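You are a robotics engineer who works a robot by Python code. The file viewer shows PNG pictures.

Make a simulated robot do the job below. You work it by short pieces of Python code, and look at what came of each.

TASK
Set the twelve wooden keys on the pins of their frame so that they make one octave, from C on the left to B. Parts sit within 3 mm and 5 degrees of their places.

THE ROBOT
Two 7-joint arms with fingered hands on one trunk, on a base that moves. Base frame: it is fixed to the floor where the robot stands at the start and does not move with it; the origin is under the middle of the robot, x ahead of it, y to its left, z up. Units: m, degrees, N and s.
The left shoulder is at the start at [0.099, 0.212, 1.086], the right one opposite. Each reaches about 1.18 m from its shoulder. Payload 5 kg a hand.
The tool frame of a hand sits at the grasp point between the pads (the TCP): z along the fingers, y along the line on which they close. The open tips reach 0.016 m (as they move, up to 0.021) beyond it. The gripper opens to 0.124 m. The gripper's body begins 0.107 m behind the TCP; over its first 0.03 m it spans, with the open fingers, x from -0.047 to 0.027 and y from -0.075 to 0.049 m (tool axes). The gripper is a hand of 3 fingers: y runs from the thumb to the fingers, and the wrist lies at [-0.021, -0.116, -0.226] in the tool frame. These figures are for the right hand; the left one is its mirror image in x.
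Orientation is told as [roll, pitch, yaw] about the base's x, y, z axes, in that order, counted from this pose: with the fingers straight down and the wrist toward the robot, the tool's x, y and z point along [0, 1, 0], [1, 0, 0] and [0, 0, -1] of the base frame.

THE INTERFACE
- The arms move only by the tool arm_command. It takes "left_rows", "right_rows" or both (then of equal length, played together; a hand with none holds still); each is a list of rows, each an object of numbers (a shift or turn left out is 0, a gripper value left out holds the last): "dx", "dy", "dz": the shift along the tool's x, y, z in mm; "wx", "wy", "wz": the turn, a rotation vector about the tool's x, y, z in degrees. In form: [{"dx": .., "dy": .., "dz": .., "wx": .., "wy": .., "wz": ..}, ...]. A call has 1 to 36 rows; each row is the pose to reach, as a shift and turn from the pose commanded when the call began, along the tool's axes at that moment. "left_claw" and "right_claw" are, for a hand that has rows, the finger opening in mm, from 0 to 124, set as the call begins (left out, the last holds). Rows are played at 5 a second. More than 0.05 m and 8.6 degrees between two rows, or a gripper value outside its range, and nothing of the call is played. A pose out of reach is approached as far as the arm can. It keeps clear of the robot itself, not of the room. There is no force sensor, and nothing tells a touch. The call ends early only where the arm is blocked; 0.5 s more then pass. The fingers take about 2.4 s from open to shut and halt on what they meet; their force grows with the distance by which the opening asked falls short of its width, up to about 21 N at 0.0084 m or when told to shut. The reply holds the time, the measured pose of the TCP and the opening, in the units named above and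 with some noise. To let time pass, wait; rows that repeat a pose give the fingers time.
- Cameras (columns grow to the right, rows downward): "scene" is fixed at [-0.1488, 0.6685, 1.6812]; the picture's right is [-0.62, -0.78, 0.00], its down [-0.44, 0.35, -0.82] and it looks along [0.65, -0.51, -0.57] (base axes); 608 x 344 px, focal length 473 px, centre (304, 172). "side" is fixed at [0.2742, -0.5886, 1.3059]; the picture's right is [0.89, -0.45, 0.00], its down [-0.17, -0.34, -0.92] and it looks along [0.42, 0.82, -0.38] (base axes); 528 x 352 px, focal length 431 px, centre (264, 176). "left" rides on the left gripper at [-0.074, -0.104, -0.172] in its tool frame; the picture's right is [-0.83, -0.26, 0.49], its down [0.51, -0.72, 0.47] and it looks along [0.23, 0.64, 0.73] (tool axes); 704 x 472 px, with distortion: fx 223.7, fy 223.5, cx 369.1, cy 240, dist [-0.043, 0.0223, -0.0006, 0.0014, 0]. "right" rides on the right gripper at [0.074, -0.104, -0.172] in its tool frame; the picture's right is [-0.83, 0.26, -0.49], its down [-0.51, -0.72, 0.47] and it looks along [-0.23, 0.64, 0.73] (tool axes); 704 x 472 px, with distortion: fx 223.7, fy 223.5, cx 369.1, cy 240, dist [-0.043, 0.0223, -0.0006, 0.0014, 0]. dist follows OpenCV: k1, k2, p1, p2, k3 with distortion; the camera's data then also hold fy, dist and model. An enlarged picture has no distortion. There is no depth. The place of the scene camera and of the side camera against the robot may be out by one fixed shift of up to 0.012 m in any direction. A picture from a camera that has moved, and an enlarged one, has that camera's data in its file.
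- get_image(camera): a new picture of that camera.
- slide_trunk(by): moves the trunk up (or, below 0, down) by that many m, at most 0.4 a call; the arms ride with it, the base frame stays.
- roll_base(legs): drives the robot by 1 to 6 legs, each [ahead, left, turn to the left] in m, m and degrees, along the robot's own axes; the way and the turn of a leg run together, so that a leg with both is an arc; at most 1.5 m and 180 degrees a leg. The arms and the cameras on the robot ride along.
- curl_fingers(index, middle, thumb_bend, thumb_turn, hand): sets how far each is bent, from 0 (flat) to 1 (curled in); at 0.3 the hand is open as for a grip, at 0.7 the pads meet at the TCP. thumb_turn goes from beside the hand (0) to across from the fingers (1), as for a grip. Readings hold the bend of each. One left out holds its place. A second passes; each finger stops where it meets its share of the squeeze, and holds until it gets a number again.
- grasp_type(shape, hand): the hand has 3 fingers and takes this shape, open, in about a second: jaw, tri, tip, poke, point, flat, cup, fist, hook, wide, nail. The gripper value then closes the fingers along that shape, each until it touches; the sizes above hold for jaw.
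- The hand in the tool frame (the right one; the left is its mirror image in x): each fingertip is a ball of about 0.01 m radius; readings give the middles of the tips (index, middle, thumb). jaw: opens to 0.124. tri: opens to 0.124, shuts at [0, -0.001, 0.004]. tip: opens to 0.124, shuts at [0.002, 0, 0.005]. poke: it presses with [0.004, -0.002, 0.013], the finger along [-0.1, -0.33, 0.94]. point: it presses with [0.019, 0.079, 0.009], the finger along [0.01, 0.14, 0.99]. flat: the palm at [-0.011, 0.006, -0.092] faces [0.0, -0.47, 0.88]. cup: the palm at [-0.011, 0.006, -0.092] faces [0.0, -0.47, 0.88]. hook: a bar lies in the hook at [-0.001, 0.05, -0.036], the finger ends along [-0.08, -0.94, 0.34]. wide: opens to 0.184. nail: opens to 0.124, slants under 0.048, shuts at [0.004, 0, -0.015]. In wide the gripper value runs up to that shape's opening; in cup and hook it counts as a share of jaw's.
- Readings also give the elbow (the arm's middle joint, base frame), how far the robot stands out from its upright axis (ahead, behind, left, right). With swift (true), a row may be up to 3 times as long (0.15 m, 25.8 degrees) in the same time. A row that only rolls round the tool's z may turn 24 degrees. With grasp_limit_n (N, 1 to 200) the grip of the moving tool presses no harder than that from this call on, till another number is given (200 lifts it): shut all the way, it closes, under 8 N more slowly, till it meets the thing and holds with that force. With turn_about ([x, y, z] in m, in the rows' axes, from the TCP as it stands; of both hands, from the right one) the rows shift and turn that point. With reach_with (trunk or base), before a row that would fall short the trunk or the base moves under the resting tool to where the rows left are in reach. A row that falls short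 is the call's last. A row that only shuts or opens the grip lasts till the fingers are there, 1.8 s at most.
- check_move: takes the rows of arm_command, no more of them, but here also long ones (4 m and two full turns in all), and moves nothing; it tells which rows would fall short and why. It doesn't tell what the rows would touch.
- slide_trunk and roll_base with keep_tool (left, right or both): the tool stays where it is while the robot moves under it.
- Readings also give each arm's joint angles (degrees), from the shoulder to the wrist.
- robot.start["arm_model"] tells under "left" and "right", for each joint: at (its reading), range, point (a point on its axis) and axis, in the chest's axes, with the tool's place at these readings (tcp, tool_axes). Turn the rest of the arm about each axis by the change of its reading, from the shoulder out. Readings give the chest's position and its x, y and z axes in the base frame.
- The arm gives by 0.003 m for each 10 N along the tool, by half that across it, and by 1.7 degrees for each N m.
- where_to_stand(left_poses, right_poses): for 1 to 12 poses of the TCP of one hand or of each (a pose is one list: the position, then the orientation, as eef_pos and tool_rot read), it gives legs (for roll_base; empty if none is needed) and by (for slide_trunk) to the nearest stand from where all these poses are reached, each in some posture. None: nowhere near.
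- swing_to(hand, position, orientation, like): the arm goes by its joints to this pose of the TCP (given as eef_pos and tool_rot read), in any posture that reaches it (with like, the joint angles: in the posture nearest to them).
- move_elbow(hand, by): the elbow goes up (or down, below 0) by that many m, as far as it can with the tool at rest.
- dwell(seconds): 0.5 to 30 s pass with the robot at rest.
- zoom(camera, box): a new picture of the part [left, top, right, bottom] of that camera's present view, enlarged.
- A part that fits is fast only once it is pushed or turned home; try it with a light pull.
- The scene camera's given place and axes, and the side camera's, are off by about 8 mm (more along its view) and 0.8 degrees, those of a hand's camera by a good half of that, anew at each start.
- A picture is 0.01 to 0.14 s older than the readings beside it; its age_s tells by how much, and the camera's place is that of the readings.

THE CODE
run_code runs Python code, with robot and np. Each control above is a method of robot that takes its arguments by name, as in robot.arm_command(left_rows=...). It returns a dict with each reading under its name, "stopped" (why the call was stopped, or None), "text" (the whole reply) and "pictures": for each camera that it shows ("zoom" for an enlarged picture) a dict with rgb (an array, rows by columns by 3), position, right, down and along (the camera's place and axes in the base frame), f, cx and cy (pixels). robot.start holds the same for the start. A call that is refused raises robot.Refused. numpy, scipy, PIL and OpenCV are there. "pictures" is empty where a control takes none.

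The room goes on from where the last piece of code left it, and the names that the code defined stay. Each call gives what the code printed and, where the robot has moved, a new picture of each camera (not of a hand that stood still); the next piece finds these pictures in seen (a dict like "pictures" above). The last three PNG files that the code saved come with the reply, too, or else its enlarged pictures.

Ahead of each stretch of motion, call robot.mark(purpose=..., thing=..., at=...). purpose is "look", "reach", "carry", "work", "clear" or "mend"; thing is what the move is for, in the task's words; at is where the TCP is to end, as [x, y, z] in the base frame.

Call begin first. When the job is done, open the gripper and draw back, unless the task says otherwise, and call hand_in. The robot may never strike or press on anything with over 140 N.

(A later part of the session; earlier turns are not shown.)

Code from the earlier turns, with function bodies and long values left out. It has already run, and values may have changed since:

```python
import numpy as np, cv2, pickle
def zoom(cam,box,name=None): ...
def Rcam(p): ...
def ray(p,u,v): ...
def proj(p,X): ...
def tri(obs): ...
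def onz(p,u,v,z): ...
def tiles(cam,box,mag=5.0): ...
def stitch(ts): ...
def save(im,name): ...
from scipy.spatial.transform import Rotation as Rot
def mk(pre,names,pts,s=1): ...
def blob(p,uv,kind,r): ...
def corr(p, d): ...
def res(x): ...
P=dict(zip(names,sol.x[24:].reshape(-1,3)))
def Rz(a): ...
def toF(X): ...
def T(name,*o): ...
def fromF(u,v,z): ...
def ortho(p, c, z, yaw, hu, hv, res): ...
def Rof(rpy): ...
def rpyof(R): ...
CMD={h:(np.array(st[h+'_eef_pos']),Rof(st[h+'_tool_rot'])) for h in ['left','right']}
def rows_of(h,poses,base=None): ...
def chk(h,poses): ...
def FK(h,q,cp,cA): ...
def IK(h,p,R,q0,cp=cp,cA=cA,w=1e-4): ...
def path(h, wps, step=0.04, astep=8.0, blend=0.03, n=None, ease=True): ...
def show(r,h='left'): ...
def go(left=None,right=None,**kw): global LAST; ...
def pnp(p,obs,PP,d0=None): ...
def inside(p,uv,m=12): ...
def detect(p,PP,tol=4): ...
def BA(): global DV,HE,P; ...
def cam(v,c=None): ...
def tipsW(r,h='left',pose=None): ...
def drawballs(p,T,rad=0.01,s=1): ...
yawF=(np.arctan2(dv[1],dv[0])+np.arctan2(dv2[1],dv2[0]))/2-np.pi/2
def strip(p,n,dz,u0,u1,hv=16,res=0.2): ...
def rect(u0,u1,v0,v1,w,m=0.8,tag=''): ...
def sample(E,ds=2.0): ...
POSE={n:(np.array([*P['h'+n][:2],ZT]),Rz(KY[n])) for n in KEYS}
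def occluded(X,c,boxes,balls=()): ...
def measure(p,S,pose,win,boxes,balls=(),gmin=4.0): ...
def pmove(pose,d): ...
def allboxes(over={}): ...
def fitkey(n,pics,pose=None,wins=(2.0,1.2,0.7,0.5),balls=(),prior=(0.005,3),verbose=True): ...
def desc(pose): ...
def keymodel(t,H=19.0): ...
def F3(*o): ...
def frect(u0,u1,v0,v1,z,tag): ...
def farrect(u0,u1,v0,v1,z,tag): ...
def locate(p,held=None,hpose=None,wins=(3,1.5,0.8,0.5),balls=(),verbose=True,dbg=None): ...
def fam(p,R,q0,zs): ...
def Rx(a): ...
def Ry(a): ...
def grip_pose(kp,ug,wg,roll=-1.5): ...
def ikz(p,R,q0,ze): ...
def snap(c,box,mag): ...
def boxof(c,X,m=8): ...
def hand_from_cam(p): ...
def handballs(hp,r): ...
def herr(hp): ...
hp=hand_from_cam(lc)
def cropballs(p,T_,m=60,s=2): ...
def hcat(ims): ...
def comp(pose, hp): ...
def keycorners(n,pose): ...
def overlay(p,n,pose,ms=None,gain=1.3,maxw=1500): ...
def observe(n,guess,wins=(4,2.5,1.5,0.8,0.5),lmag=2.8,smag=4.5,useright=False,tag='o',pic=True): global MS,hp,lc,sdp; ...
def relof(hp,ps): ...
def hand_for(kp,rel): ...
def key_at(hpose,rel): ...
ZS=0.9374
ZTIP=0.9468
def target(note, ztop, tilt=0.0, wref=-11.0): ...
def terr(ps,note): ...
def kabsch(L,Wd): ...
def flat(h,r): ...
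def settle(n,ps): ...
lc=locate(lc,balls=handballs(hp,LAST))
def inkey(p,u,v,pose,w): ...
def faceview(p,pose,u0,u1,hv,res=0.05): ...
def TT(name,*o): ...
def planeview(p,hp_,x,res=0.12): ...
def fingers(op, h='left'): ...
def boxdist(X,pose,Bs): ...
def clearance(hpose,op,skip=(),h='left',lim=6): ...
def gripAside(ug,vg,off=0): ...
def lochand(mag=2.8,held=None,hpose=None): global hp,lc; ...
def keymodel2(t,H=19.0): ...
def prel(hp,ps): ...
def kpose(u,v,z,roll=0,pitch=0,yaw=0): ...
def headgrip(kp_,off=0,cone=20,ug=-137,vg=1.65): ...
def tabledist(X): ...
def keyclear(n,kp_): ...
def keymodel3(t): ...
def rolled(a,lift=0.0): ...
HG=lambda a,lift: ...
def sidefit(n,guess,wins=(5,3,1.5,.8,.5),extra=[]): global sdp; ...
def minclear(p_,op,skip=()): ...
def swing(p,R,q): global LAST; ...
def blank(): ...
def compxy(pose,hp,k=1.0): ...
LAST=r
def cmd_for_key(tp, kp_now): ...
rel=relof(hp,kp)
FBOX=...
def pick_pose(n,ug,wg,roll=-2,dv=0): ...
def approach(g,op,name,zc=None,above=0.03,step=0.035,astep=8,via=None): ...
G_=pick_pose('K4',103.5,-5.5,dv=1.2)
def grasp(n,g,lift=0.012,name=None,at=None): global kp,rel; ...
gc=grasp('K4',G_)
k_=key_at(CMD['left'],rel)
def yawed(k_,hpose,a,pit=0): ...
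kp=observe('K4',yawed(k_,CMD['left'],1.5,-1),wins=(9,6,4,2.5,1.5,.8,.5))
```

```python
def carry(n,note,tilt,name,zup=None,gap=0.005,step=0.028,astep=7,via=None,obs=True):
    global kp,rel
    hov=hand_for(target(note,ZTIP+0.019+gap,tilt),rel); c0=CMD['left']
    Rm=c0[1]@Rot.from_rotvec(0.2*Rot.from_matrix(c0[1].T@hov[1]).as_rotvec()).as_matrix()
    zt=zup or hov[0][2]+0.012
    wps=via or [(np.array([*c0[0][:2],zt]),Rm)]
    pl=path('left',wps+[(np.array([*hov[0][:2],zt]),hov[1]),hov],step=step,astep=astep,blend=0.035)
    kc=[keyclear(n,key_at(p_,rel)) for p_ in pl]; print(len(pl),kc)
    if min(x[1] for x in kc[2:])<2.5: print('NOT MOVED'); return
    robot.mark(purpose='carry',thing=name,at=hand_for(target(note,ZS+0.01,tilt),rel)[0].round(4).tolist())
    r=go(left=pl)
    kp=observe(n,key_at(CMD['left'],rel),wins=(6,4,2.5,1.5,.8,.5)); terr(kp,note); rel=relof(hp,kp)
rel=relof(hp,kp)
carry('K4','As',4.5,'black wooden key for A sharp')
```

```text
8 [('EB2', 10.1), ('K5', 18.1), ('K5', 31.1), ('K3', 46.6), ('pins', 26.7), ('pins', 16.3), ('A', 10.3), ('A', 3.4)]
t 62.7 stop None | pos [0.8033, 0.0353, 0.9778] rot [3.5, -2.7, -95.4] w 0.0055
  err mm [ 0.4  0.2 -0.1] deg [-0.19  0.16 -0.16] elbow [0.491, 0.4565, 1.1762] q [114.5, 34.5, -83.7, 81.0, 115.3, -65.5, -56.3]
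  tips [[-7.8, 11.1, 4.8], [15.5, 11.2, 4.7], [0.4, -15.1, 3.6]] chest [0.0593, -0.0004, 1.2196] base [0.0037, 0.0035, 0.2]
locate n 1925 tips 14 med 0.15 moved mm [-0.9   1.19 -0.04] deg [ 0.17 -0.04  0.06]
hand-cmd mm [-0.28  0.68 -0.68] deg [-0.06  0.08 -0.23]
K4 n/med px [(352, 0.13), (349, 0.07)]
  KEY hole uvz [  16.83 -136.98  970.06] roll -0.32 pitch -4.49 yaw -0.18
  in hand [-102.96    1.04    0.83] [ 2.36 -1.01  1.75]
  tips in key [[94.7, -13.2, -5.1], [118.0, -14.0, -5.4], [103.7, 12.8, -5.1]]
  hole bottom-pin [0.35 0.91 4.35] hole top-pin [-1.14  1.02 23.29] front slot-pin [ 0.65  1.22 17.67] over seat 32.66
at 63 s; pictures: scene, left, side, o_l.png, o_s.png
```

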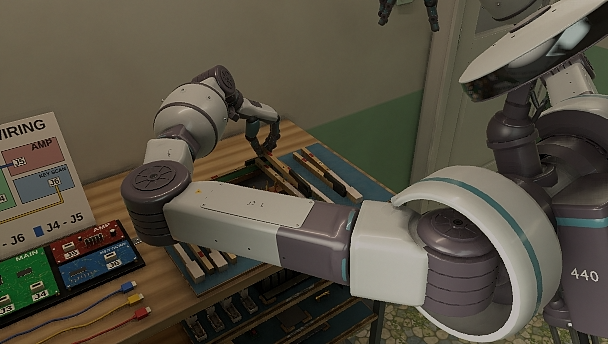

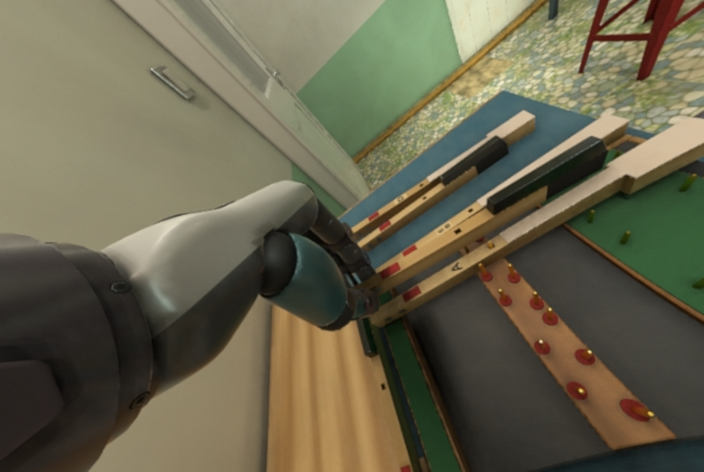

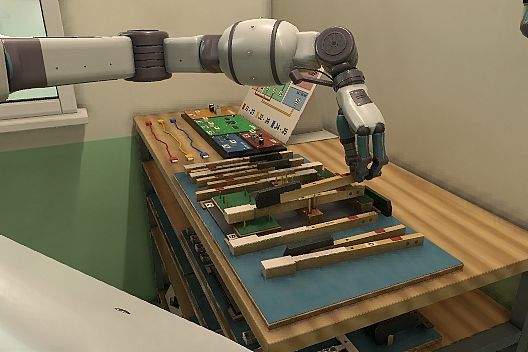

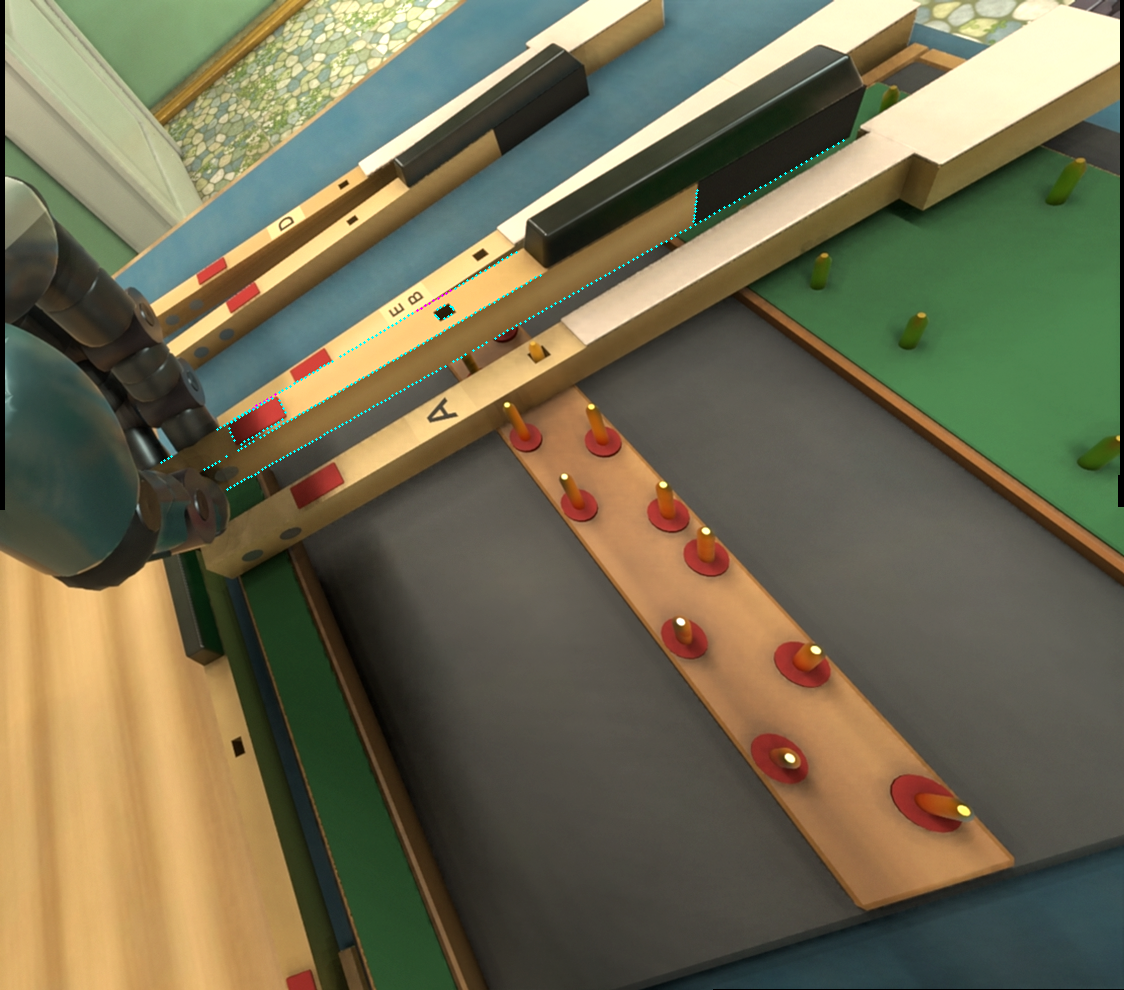

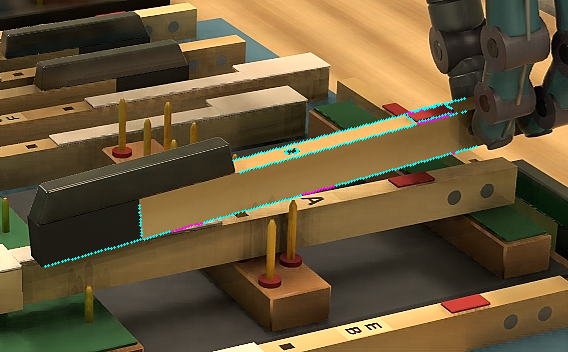

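```python
def lower(n,note,tilt,over,dv=0.0,du=0.0,dyaw=0.0,first=0.002,step=0.005,obs=True):
    global kp,rel
    k0=kp
    def tg(z):
        p,R=target(note,z,tilt); return p+Rz(yawF)@[du/1000,dv/1000,0],Rz(np.radians(dyaw))@R
    g1=cmd_for_key(tg(k0[0][2]-first),k0); g2=cmd_for_key(tg(ZS+over/1000),k0)
    nn=max(2,int(np.ceil(abs(g2[0][2]-g1[0][2])/step))); ts=np.cumsum([0.6]+[1]*(nn-1)+[0.5]); ts/=ts[-1]
    go(left=[g1]+[(g1[0]+(g2[0]-g1[0])*t,g2[1]) for t in ts])
    if obs:
        kp=observe(n,tg(ZS+over/1000+0.0005),wins=(3,2,1.2,.8,.5)); terr(kp,note); rel=relof(hp,kp); print('  finger clearance',clearance(hp,8.5,skip=[n]))
lower('K4','As',4.5,17.5,dv=-0.15,first=0.001)
```

```text
t 64.0 stop None | pos [0.8042, 0.0333, 0.9626] rot [3.6, -2.2, -95.0] w 0.0058
  err mm [ 1.  -0.9 -0.1] deg [-0.01  0.04  0.04] elbow [0.4926, 0.4524, 1.1712] q [113.6, 34.4, -83.9, 81.1, 114.1, -64.6, -55.9]
  tips [[-7.8, 11.1, 4.8], [15.1, 11.1, 4.1], [0.4, -15.1, 3.6]] chest [0.0595, -0.0005, 1.2196] base [0.0037, 0.0035, 0.2]
locate n 1819 tips 13 med 0.18 moved mm [-2.03 -0.79  0.06] deg [0.11 0.06 0.03]
hand-cmd mm [ 0.13  0.05 -0.07] deg [0.03 0.06 0.09]
K4 n/med px [(122, 1.22), (154, 1.37)]
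  KEY hole uvz [  18.7  -137.08  957.  ] roll 0.34 pitch -7.05 yaw -1.69
  in hand [-101.77   -1.17   -0.71] [ 2.49 -3.47 -0.33]
  tips in key [[93.5, -12.2, -10.7], [116.4, -12.1, -11.4], [101.6, 14.1, -11.1]]
  hole bottom-pin [ 3.07  0.96 -8.62] hole top-pin [ 0.73  0.92 10.23] front slot-pin [3.85 3.82 0.35] over seat 19.6
  finger clearance {}
at 64 s; pictures: scene, left, side, o_l.png, o_s.png
```

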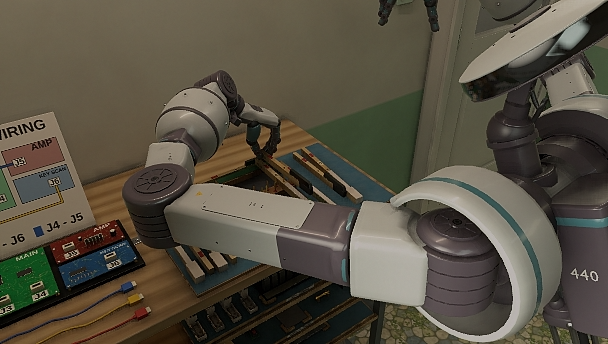

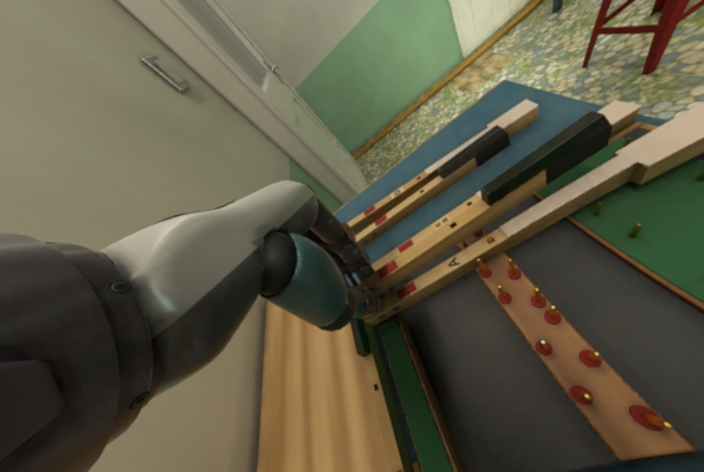

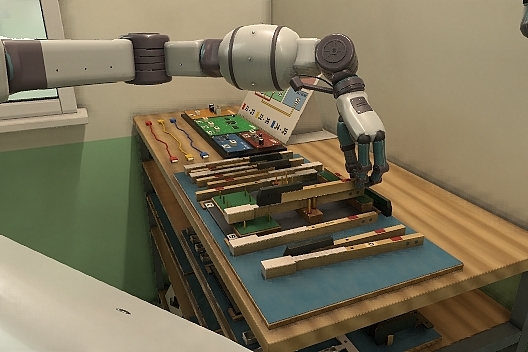

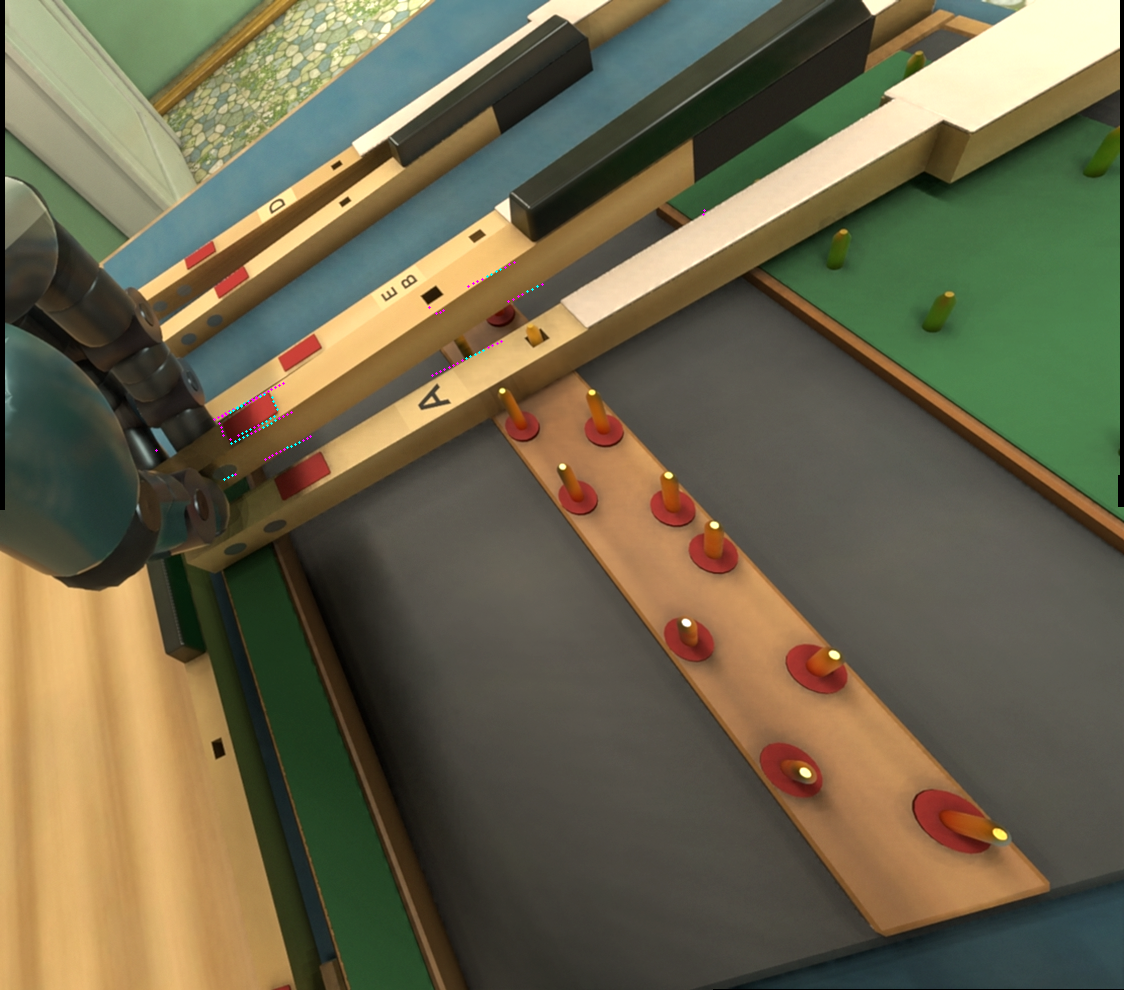

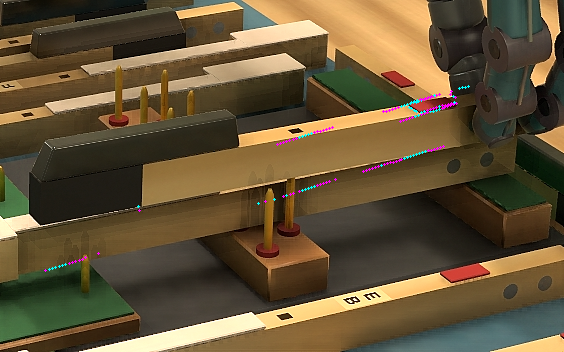

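```python
bl=handballs(hp,LAST)
h_=tri([(lc,432,295),(sdp,296,131)]); print(h_, toF(h_[0]))
st_=tri([(lc,694,160),(sdp,142,185)])
gu=(h_[0],Rz(yawF)@Ry(0.5))
kp,ms,es=fitkey('K4',[lc,sdp],pose=gu,wins=(4,2.5,1.5,.8,.5),balls=bl); print(desc(kp)); terr(kp,'As'); rel=prel(hp,kp)
print(((tipsW(LAST,pose=hp)-kp[0])@kp[1]*1000).round(1))
zs=snap('side',boxof('side',[P['bAs'],P['bAs']],25),6); save(cv2.resize(np.clip(zs['rgb']*1.4,0,255).astype(np.uint8),None,fx=2,fy=2,interpolation=cv2.INTER_CUBIC),'z1.png'); save(overlay(lc,'K4',kp,ms[0])[100:550,150:750],'z2.png')
```

```text
(array([0.7014, 0.0409, 0.9655]), [0.2, 0.2]) [  18.185  -140.2131  965.5255]
K4 n/med px [(354, 0.15), (346, 0.18)]
hole uvz [  18.07 -140.06  965.77] roll -0.01 pitch 1.12 yaw 0.78
  hole bottom-pin [-0.26 -2.06  0.  ] hole top-pin [ 0.11 -2.05 19.  ] front slot-pin [-0.24 -3.4  22.91] over seat 28.37
  in hand [-101.78    2.15   -9.37] [2.3  4.6  2.45]
[[ 94.3 -13.2  -6.1]
 [117.1 -14.1  -3.5]
 [103.5  12.7  -5.2]]
at 64 s; pictures: z1.png, z2.png
```

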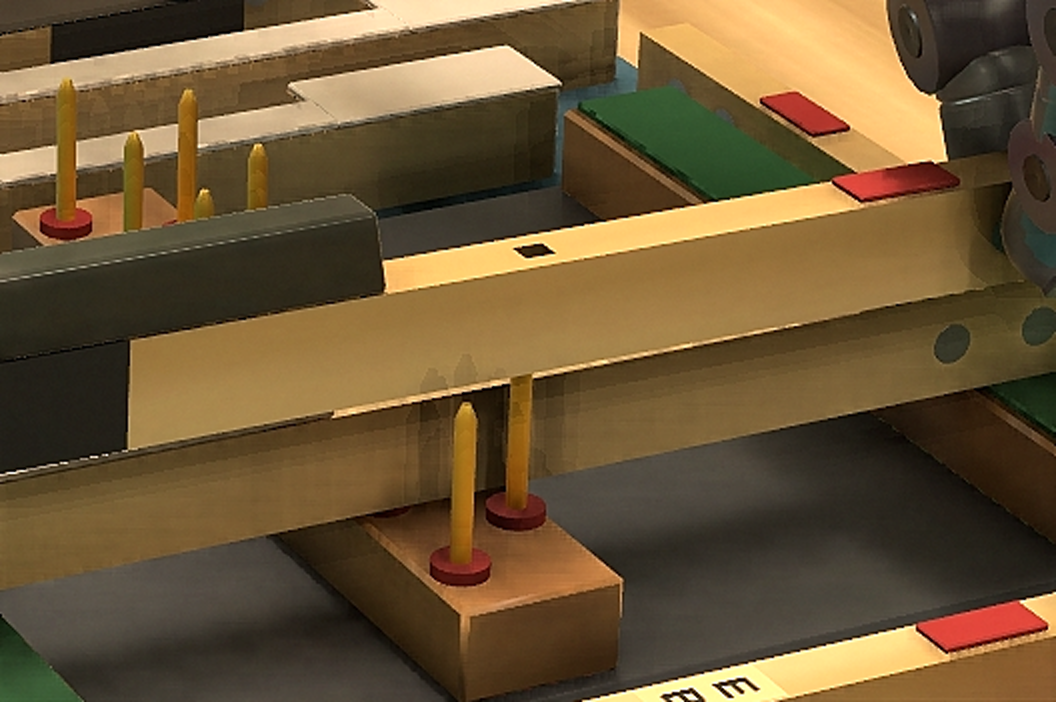

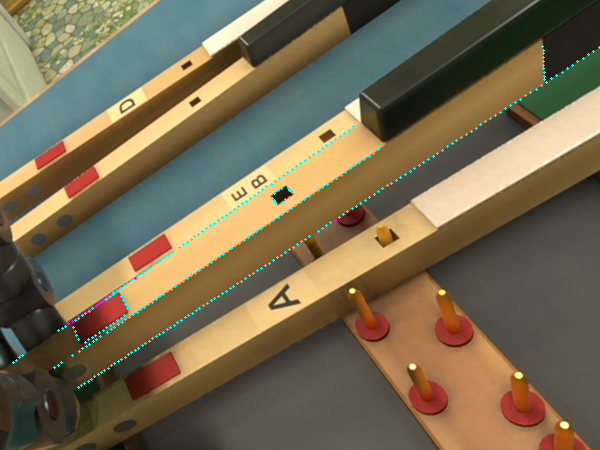

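```python
BIAS=(np.array([0.0001,0.0002,0.0]),Rot.from_rotvec([0.12,-0.05,-0.07],degrees=True).as_matrix())
def cmd_abs(tp,rel,k=0.0):
    p,R=hand_for(tp,rel); p,R=p-BIAS[0],BIAS[1].T@R
    if k:
        p2,R2=comp(hand_for(tp,rel),hp); p=p+(p2-p)*k; R=Rot.from_rotvec(k*Rot.from_matrix(R2@R.T).as_rotvec()).as_matrix()@R
    return p,R
robot.mark(purpose='mend',thing='black wooden key for A sharp',at=cmd_abs(target('As',ZS+0.01,4.5),rel)[0].round(4).tolist())
c0=CMD['left']; g=cmd_abs(target('As',ZTIP+0.019+0.007,3.2),rel)
r=go(left=path('left',[(c0[0]+[0,0,0.007],c0[1]),g],n=5,blend=0.005))
kp=observe('K4',yawed(key_at(CMD['left'],rel),CMD['left'],0,-1),wins=(7,5,3,2,1.2,.8,.5)); terr(kp,'As'); rel=relof(hp,kp)
```

```text
t 65.3 stop None | pos [0.8034, 0.0344, 0.9783] rot [7.8, -2.2, -96.0] w 0.0058
  err mm [ 1.  -0.3  0.9] deg [-0.11  0.06 -0.19] elbow [0.4848, 0.4632, 1.178] q [114.1, 35.9, -83.1, 84.4, 111.8, -62.7, -56.2]
  tips [[-7.8, 11.1, 4.8], [15.1, 11.1, 4.1], [0.4, -15.1, 3.6]] chest [0.0595, -0.0005, 1.2196] base [0.0037, 0.0035, 0.2]
locate n 1874 tips 13 med 0.17 moved mm [-2.16  0.63  1.33] deg [0.14 0.07 0.09]
hand-cmd mm [-0.42  0.11  0.1 ] deg [-0.02  0.05 -0.25]
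K4 n/med px [(327, 0.12), (347, 0.07)]
  KEY hole uvz [  17.06 -138.42  964.64] roll -0.44 pitch -7.74 yaw 0.21
  in hand [-102.68    2.44   -0.98] [ 2.05 -0.06  2.63]
  tips in key [[94.4, -13.2, -5.4], [117.3, -14.2, -4.7], [103.8, 12.6, -5.1]]
  hole bottom-pin [ 1.65 -0.56 -0.95] hole top-pin [-0.91 -0.42 17.87] front slot-pin [ 2.55 -0.92  6.84] over seat 27.24
at 65 s; pictures: scene, left, side, o_l.png, o_s.png
```

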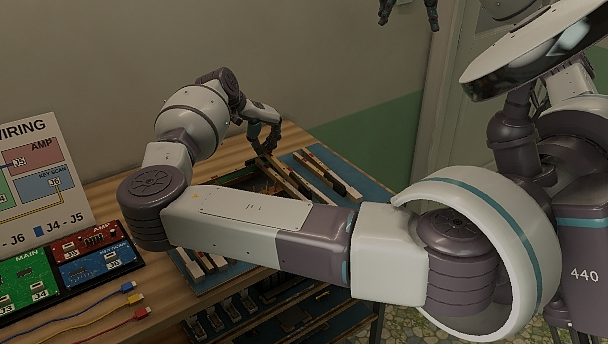

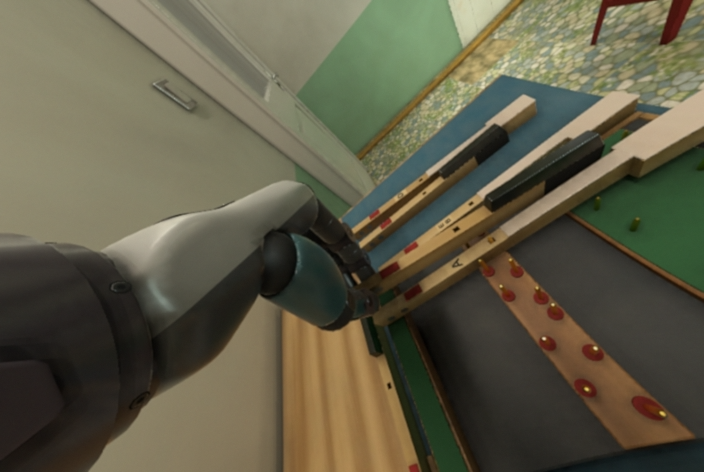

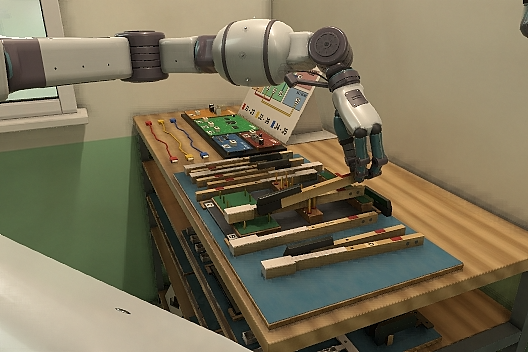

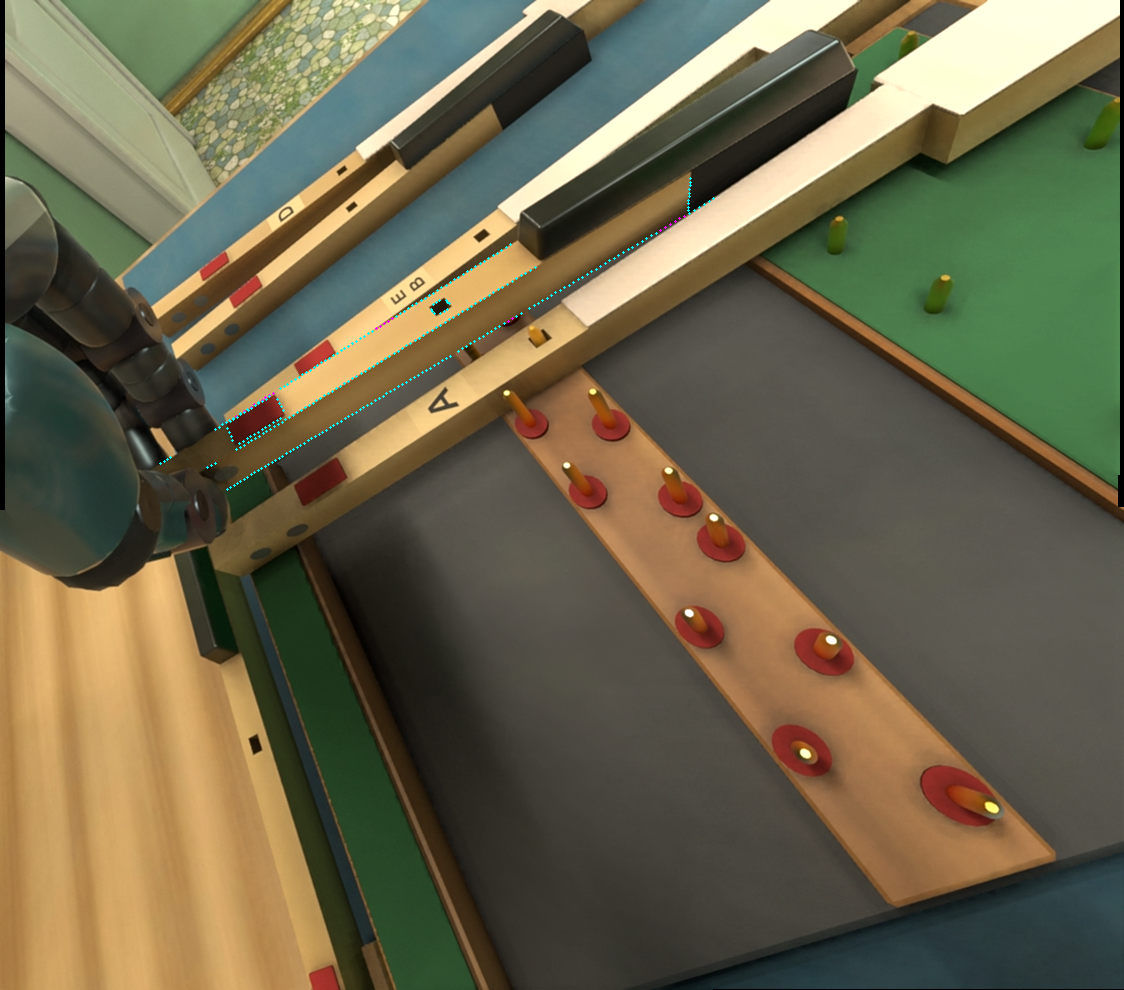

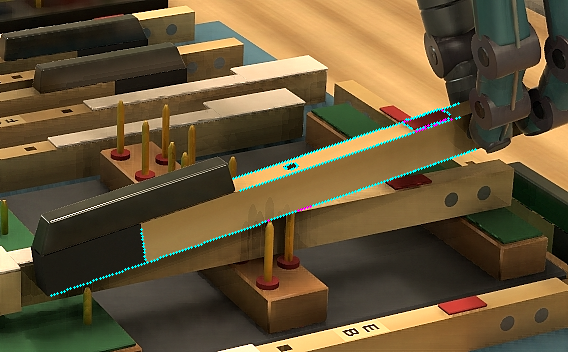

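```python
def lower(n,note,tilt,over,dv=0.0,du=0.0,first=0.001,step=0.005,k=0.25,obs=True,tilt0=None):
    global kp,rel
    k0=kp; z0=k0[0][2]-first; z1=ZS+over/1000; t0=tilt if tilt0 is None else tilt0
    def tg(z,t):
        wref=-19+max(0,min(19,(ZTIP+0.019-z)*1000))/2
        p,R=target(note,z,t,min(wref,-11)); return p+Rz(yawF)@[du/1000,dv/1000,0],R
    nn=max(2,int(np.ceil(abs(z1-z0)/step))); ts=np.cumsum([0,0.5]+[1]*(nn-1)+[0.5]); ts/=ts[-1]
    go(left=[cmd_abs(tg(z0+(z1-z0)*s,t0+(tilt-t0)*s),rel,k) for s in ts])
    if obs:
        kp=observe(n,key_at(CMD['left'],rel),wins=(4,3,2,1.2,.8,.5)); terr(kp,note); rel=relof(hp,kp); print('  finger clearance',clearance(hp,8.5,skip=[n]))
robot.mark(purpose='carry',thing='black wooden key for A sharp',at=cmd_abs(target('As',ZS+0.01,4.5),rel)[0].round(4).tolist())
lower('K4','As',4.5,18.5,tilt0=7.3,step=0.003,first=0.0005)
```

```text
t 66.8 stop None | pos [0.8021, 0.0352, 0.9628] rot [4.4, -2.0, -95.9] w 0.0052
  err mm [-0.3  0.5 -0.1] deg [-0.07  0.13  0.1 ] elbow [0.4887, 0.4533, 1.1743] q [114.3, 34.7, -84.4, 81.7, 114.2, -64.3, -56.8]
  tips [[-7.8, 11.1, 4.8], [16.7, 11.2, 3.5], [0.4, -15.1, 3.6]] chest [0.0595, 0.0, 1.2192] base [0.0037, 0.0035, 0.2]
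locate n 1894 tips 14 med 0.18 moved mm [-1.17  1.53 -0.21] deg [0.13 0.01 0.02]
hand-cmd mm [0.2  0.49 0.05] deg [-0.01 -0.01  0.05]
K4 n/med px [(288, 0.13), (347, 0.05)]
  KEY hole uvz [  17.31 -138.1   955.49] roll 0.01 pitch -4.71 yaw 0.22
  in hand [-102.47    2.52   -0.51] [ 2.15 -0.27  2.67]
  tips in key [[94.1, -13.2, -5.3], [118.6, -14.4, -4.0], [103.6, 12.6, -5.1]]
  hole bottom-pin [  0.9   -0.09 -10.21] hole top-pin [-0.66 -0.09  8.72] front slot-pin [ 1.23 -0.46  2.74] over seat 18.09
  finger clearance {}
at 67 s; pictures: scene, left, side, o_l.png, o_s.png
```

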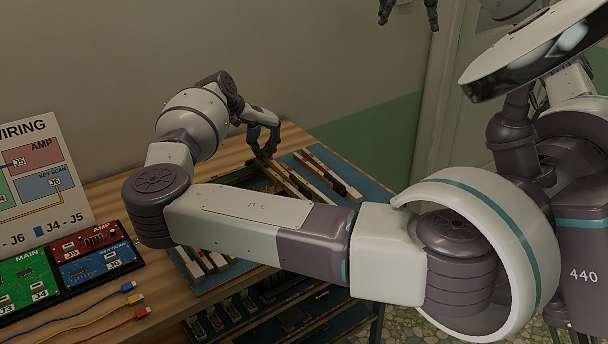

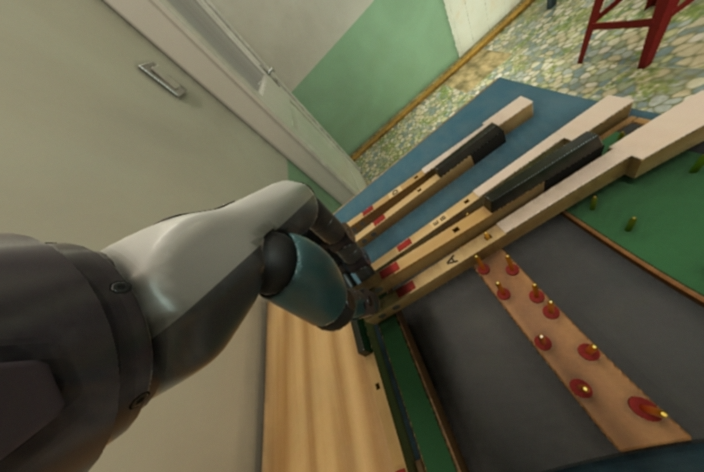

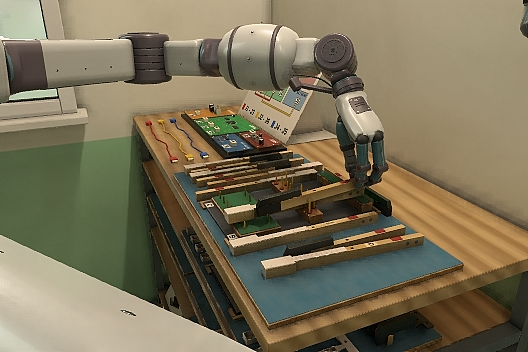

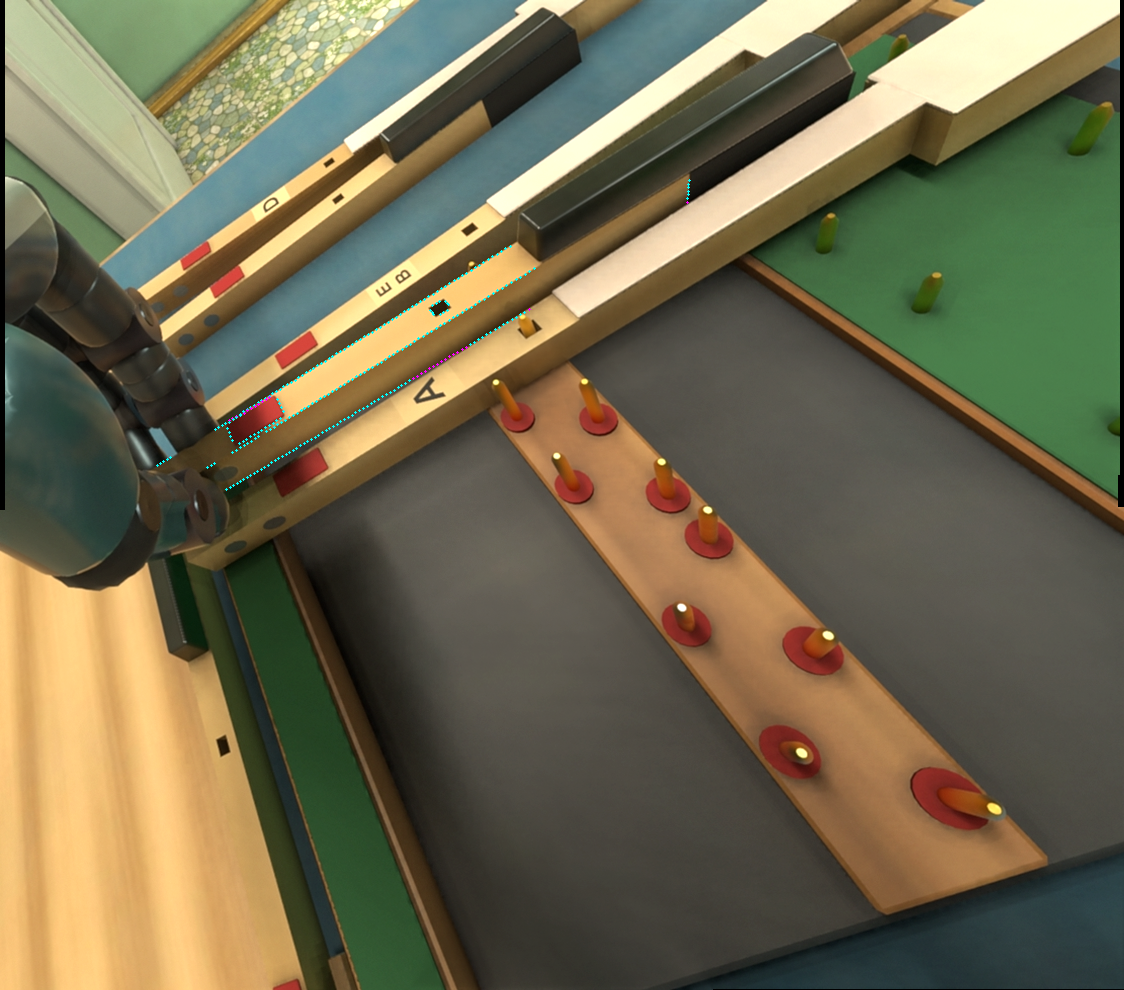

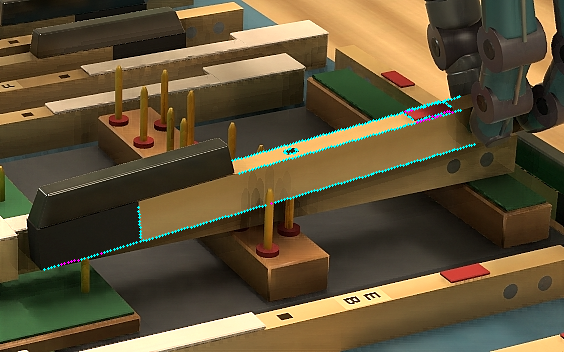

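```python
for ov in (11,10,9): print(ov,clearance(hand_for(target('As',ZS+ov/1000,4.5),rel),8.5,skip=['K4']))
lower('K4','As',4.5,9.8,step=0.004)
```

```text
11 {'A': [14.8, 16.9, -0.2]}
10 {'A': [14.3, 16.4, -1.2]}
9 {'A': [13.9, 15.9, -2.2]}
t 67.8 stop None | pos [0.8019, 0.0344, 0.9558] rot [4.5, -2.0, -95.9] w 0.0052
  err mm [-0.4 -0.2  1.5] deg [ 0.02 -0.21  0.23] elbow [0.4897, 0.4534, 1.1656] q [113.7, 34.6, -84.4, 81.7, 113.8, -64.0, -57.0]
  tips [[-7.8, 11.1, 4.8], [16.7, 11.2, 3.5], [0.4, -15.1, 3.6]] chest [0.0591, 0.0001, 1.2193] base [0.0037, 0.0035, 0.2]
locate n 1901 tips 14 med 0.18 moved mm [-0.11  0.79 -0.08] deg [ 0.16 -0.    0.04]
hand-cmd mm [0.15 0.18 1.88] deg [ 0.1  -0.34  0.18]
K4 n/med px [(213, 0.13), (346, 0.09)]
  KEY hole uvz [  17.24 -138.28  948.53] roll -0.12 pitch -4.81 yaw 0.09
  in hand [-102.41    2.32   -0.5 ] [ 2.   -0.29  2.54]
  tips in key [[94.1, -13.2, -5.3], [118.6, -14.3, -4.1], [103.5, 12.7, -5.1]]
  hole bottom-pin [  0.87  -0.32 -17.18] hole top-pin [-0.73 -0.28  1.76] front slot-pin [ 1.21 -0.47 -4.4 ] over seat 11.13
  finger clearance {'A': [15.2, 17.3, 0.4]}
at 68 s; pictures: scene, left, side, o_l.png, o_s.png
```

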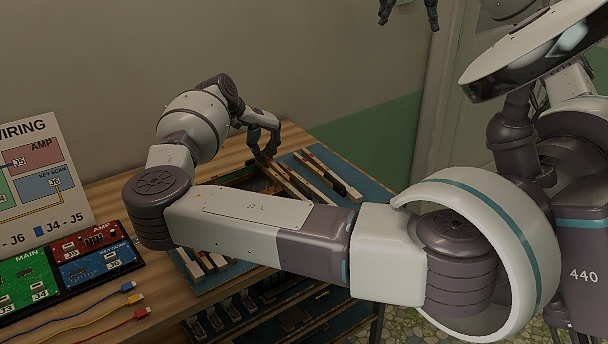

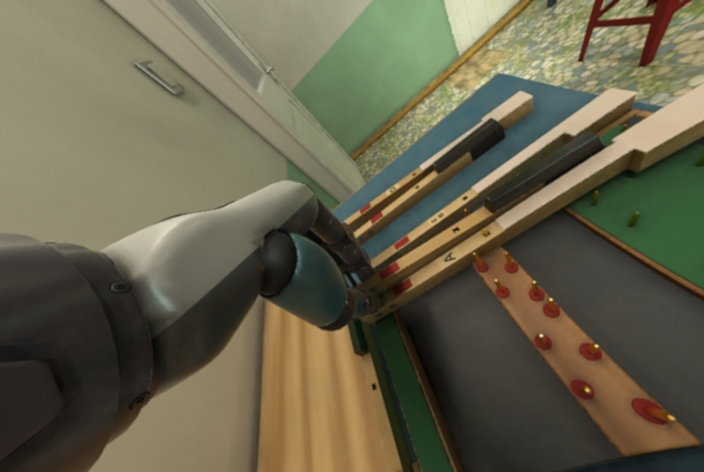

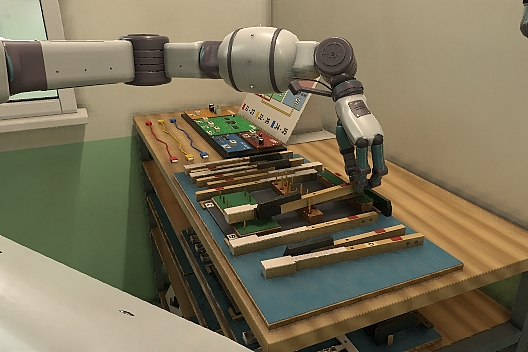

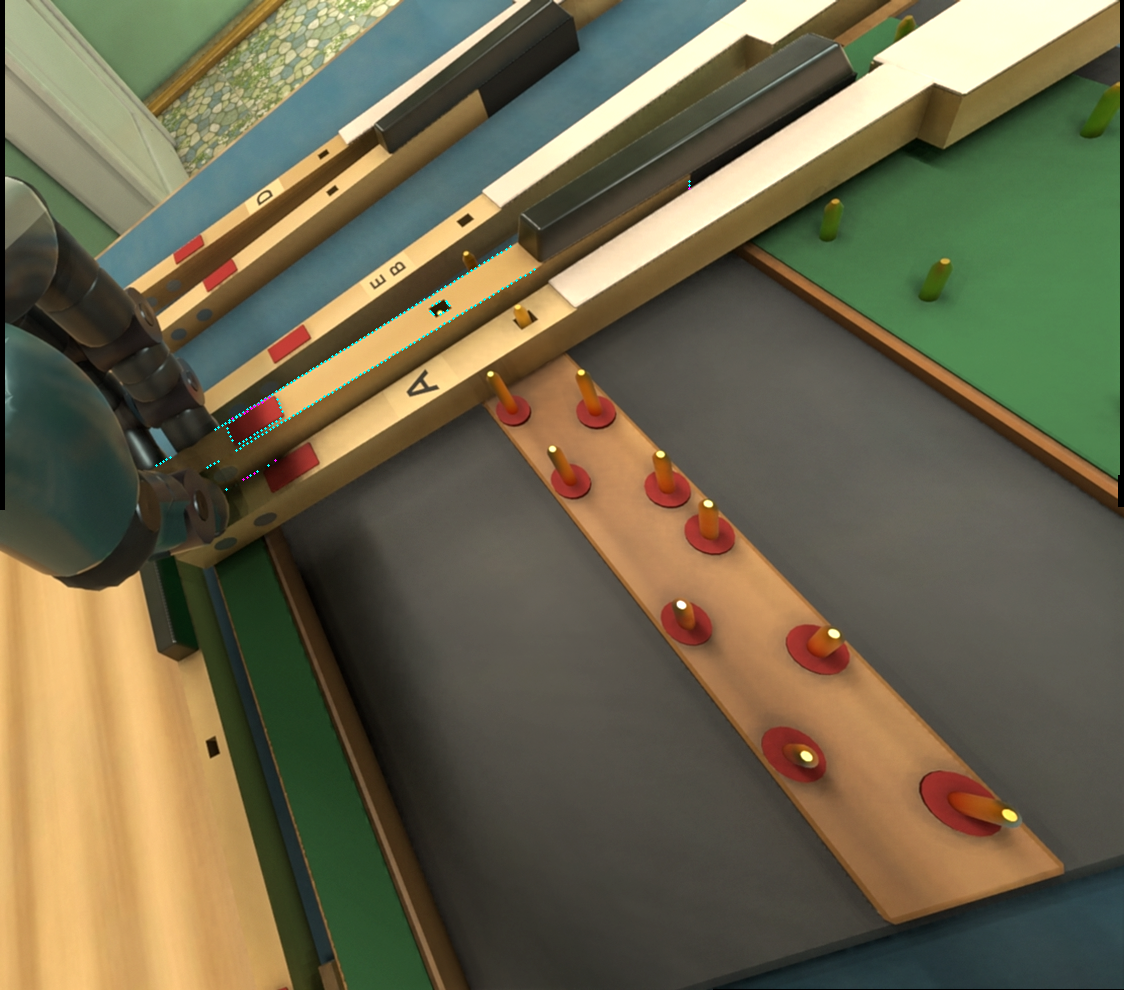

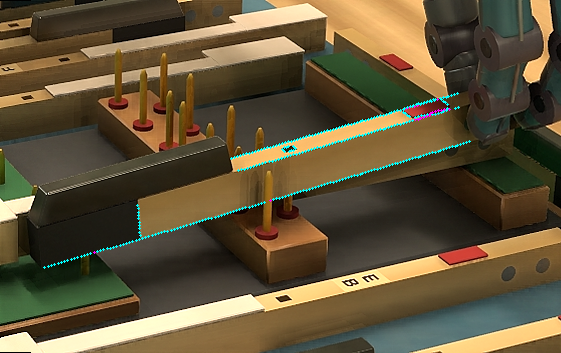

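```python
def release(n,note,name,op=22):
    global kp
    robot.mark(purpose='clear',thing=name,at=(CMD['left'][0]+[0,0,0.025]).round(4).tolist())
    go(left=[CMD['left']],left_claw=op)
    kp=observe(n,target(note,ZS+0.0003),wins=(2.5,1.5,.8,.5)); terr(kp,note); POSE[n]=kp
release('K4','As','black wooden key for A sharp')
```

```text
t 69.2 stop None | pos [0.8022, 0.0348, 0.9558] rot [4.4, -2.0, -95.9] w 0.023
  err mm [-0.1  0.2  1.5] deg [ 0.03 -0.11  0.22] elbow [0.4918, 0.4525, 1.1679] q [113.6, 34.6, -84.4, 81.6, 113.8, -64.0, -57.1]
  tips [[-8.7, 20.0, 4.5], [16.4, 20.9, 4.6], [-0.1, -23.2, 4.1]] chest [0.0592, 0.0, 1.2193] base [0.0037, 0.0035, 0.2]
locate n 1973 tips 14 med 0.26 moved mm [-1.09  1.48  0.1 ] deg [ 0.09 -0.04  0.11]
hand-cmd mm [-0.2   0.08  0.43] deg [ 0.06 -0.24  0.13]
K4 n/med px [(226, 0.13), (379, 0.1)]
  KEY hole uvz [  18.7  -138.33  937.69] roll -0.55 pitch -0.05 yaw -0.67
  in hand [-101.36    1.93    9.16] [1.55 4.4  2.  ]
  tips in key [[91.3, -21.0, 12.3], [116.3, -22.7, 14.2], [101.4, 21.9, 12.3]]
  hole bottom-pin [  0.74  -0.51 -28.08] hole top-pin [ 0.73 -0.33 -9.08] front slot-pin [ 0.75  0.64 -7.17] over seat 0.29
at 69 s; pictures: scene, left, side, o_l.png, o_s.png
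```

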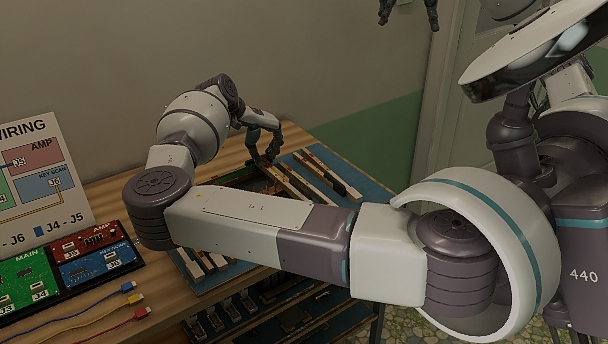

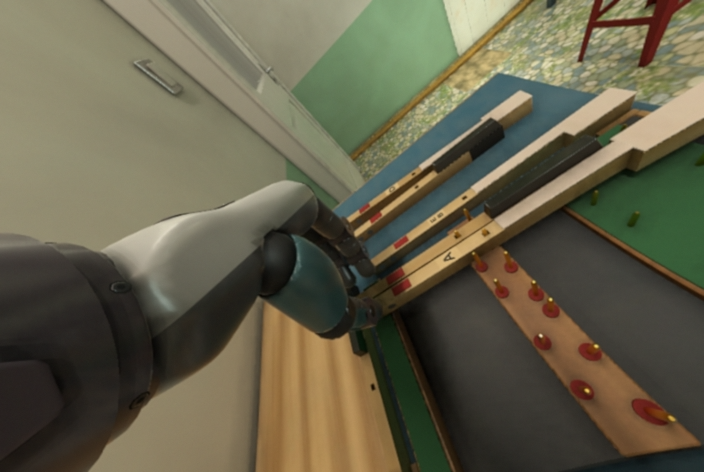

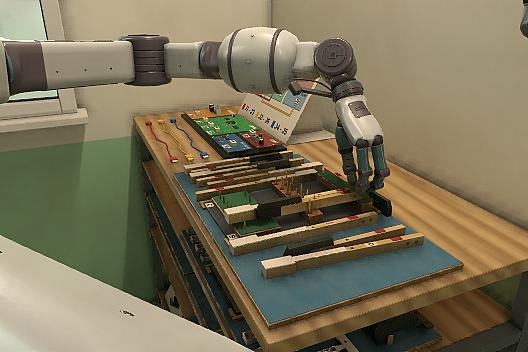

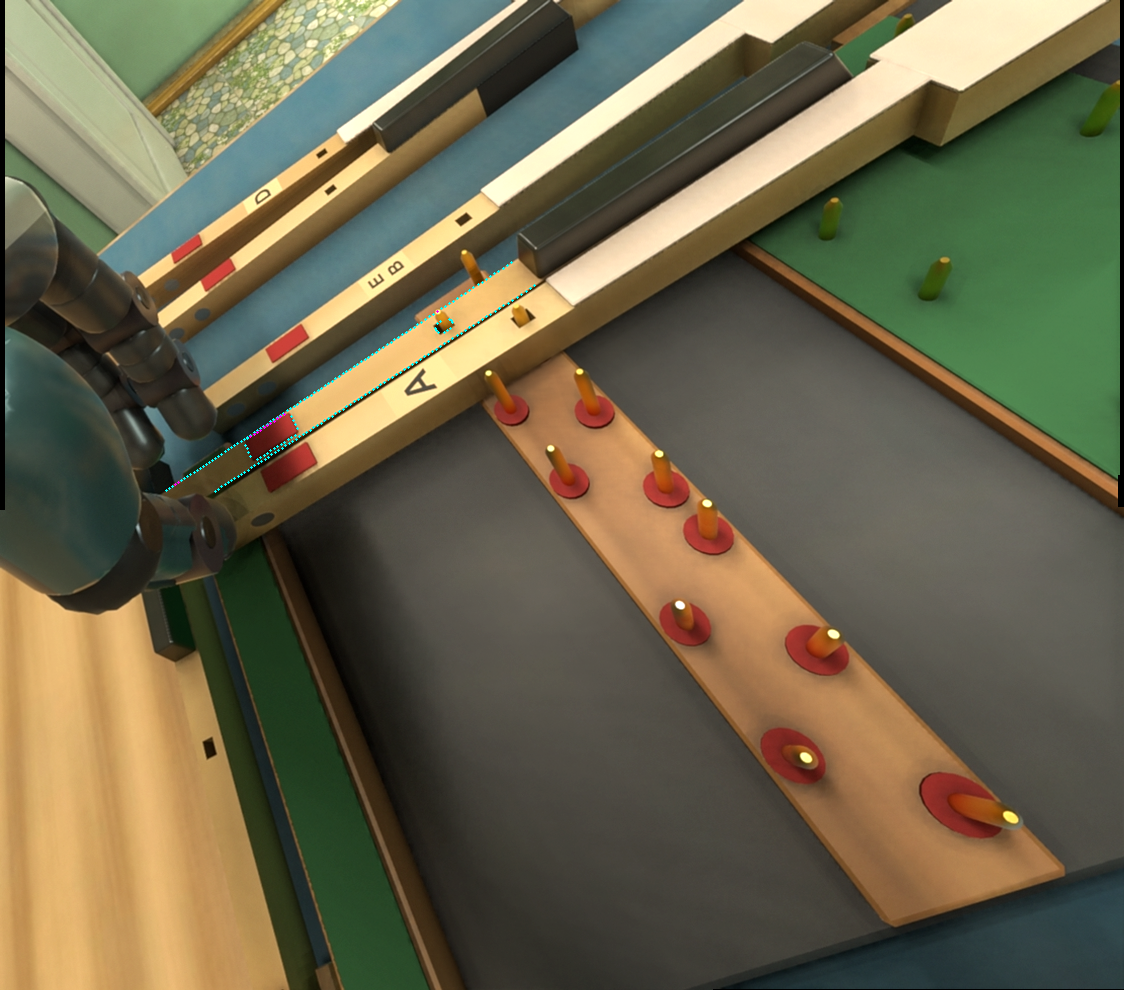

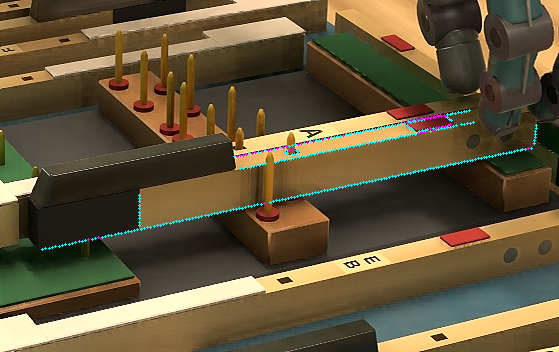

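```python
SEAT={'A':'A','K4':'As'}
def refresh(ns,loose=False):
    global lc
    X=np.vstack([keycorners(n,POSE[n]) for n in ns]); s_=snap('side',boxof('side',X,6),4.5); bl=handballs(hp,LAST)
    for n in ns:
        ps,_,es=fitkey(n,[s_,lc],wins=(1.6,1.0,.6,.5),balls=bl,prior=(0.001,0.7),verbose=False); print(n,desc(ps),[(len(e),round(float(np.median(np.abs(e))),2)) for e in es if len(e)])
        POSE[n]=ps if n in SEAT else settle(n,ps)
refresh(['A','K4'])
for ug in (110,113,116,120): print(ug,clearance(pick_pose('EB1',ug,-5.5),22))
blank()
```

```text
A hole uvz [  -0.35 -124.92  937.72] roll 0.34 pitch -0.05 yaw -0.16 [(289, 0.13), (456, 0.17)]
K4 hole uvz [  18.67 -138.32  937.7 ] roll -0.52 pitch -0.05 yaw -0.67 [(378, 0.11), (226, 0.13)]
110 {'K1': [36.3, 45.4, 4.0], 'EB1': [5.1, 5.3, 3.0], 'K2': [-2.3, 21.6, 28.3], 'CF1': [8.6, 3.8, 51.1], 'mat': [0.8, 1.1, 0.3]}
113 {'EB1': [5.1, 5.3, 3.0], 'K2': [0.7, 24.6, 29.5], 'CF1': [6.7, 3.8, 50.9], 'mat': [0.8, 1.1, 0.3]}
116 {'EB1': [5.1, 5.3, 3.0], 'K2': [3.7, 27.6, 31.0], 'CF1': [5.2, 3.8, 50.9], 'mat': [0.8, 1.1, 0.3]}
120 {'EB1': [5.1, 5.3, 3.0], 'CF1': [3.9, 3.8, 50.9], 'mat': [0.8, 1.1, 0.3]}
at 69 s; pictures: x.png
```

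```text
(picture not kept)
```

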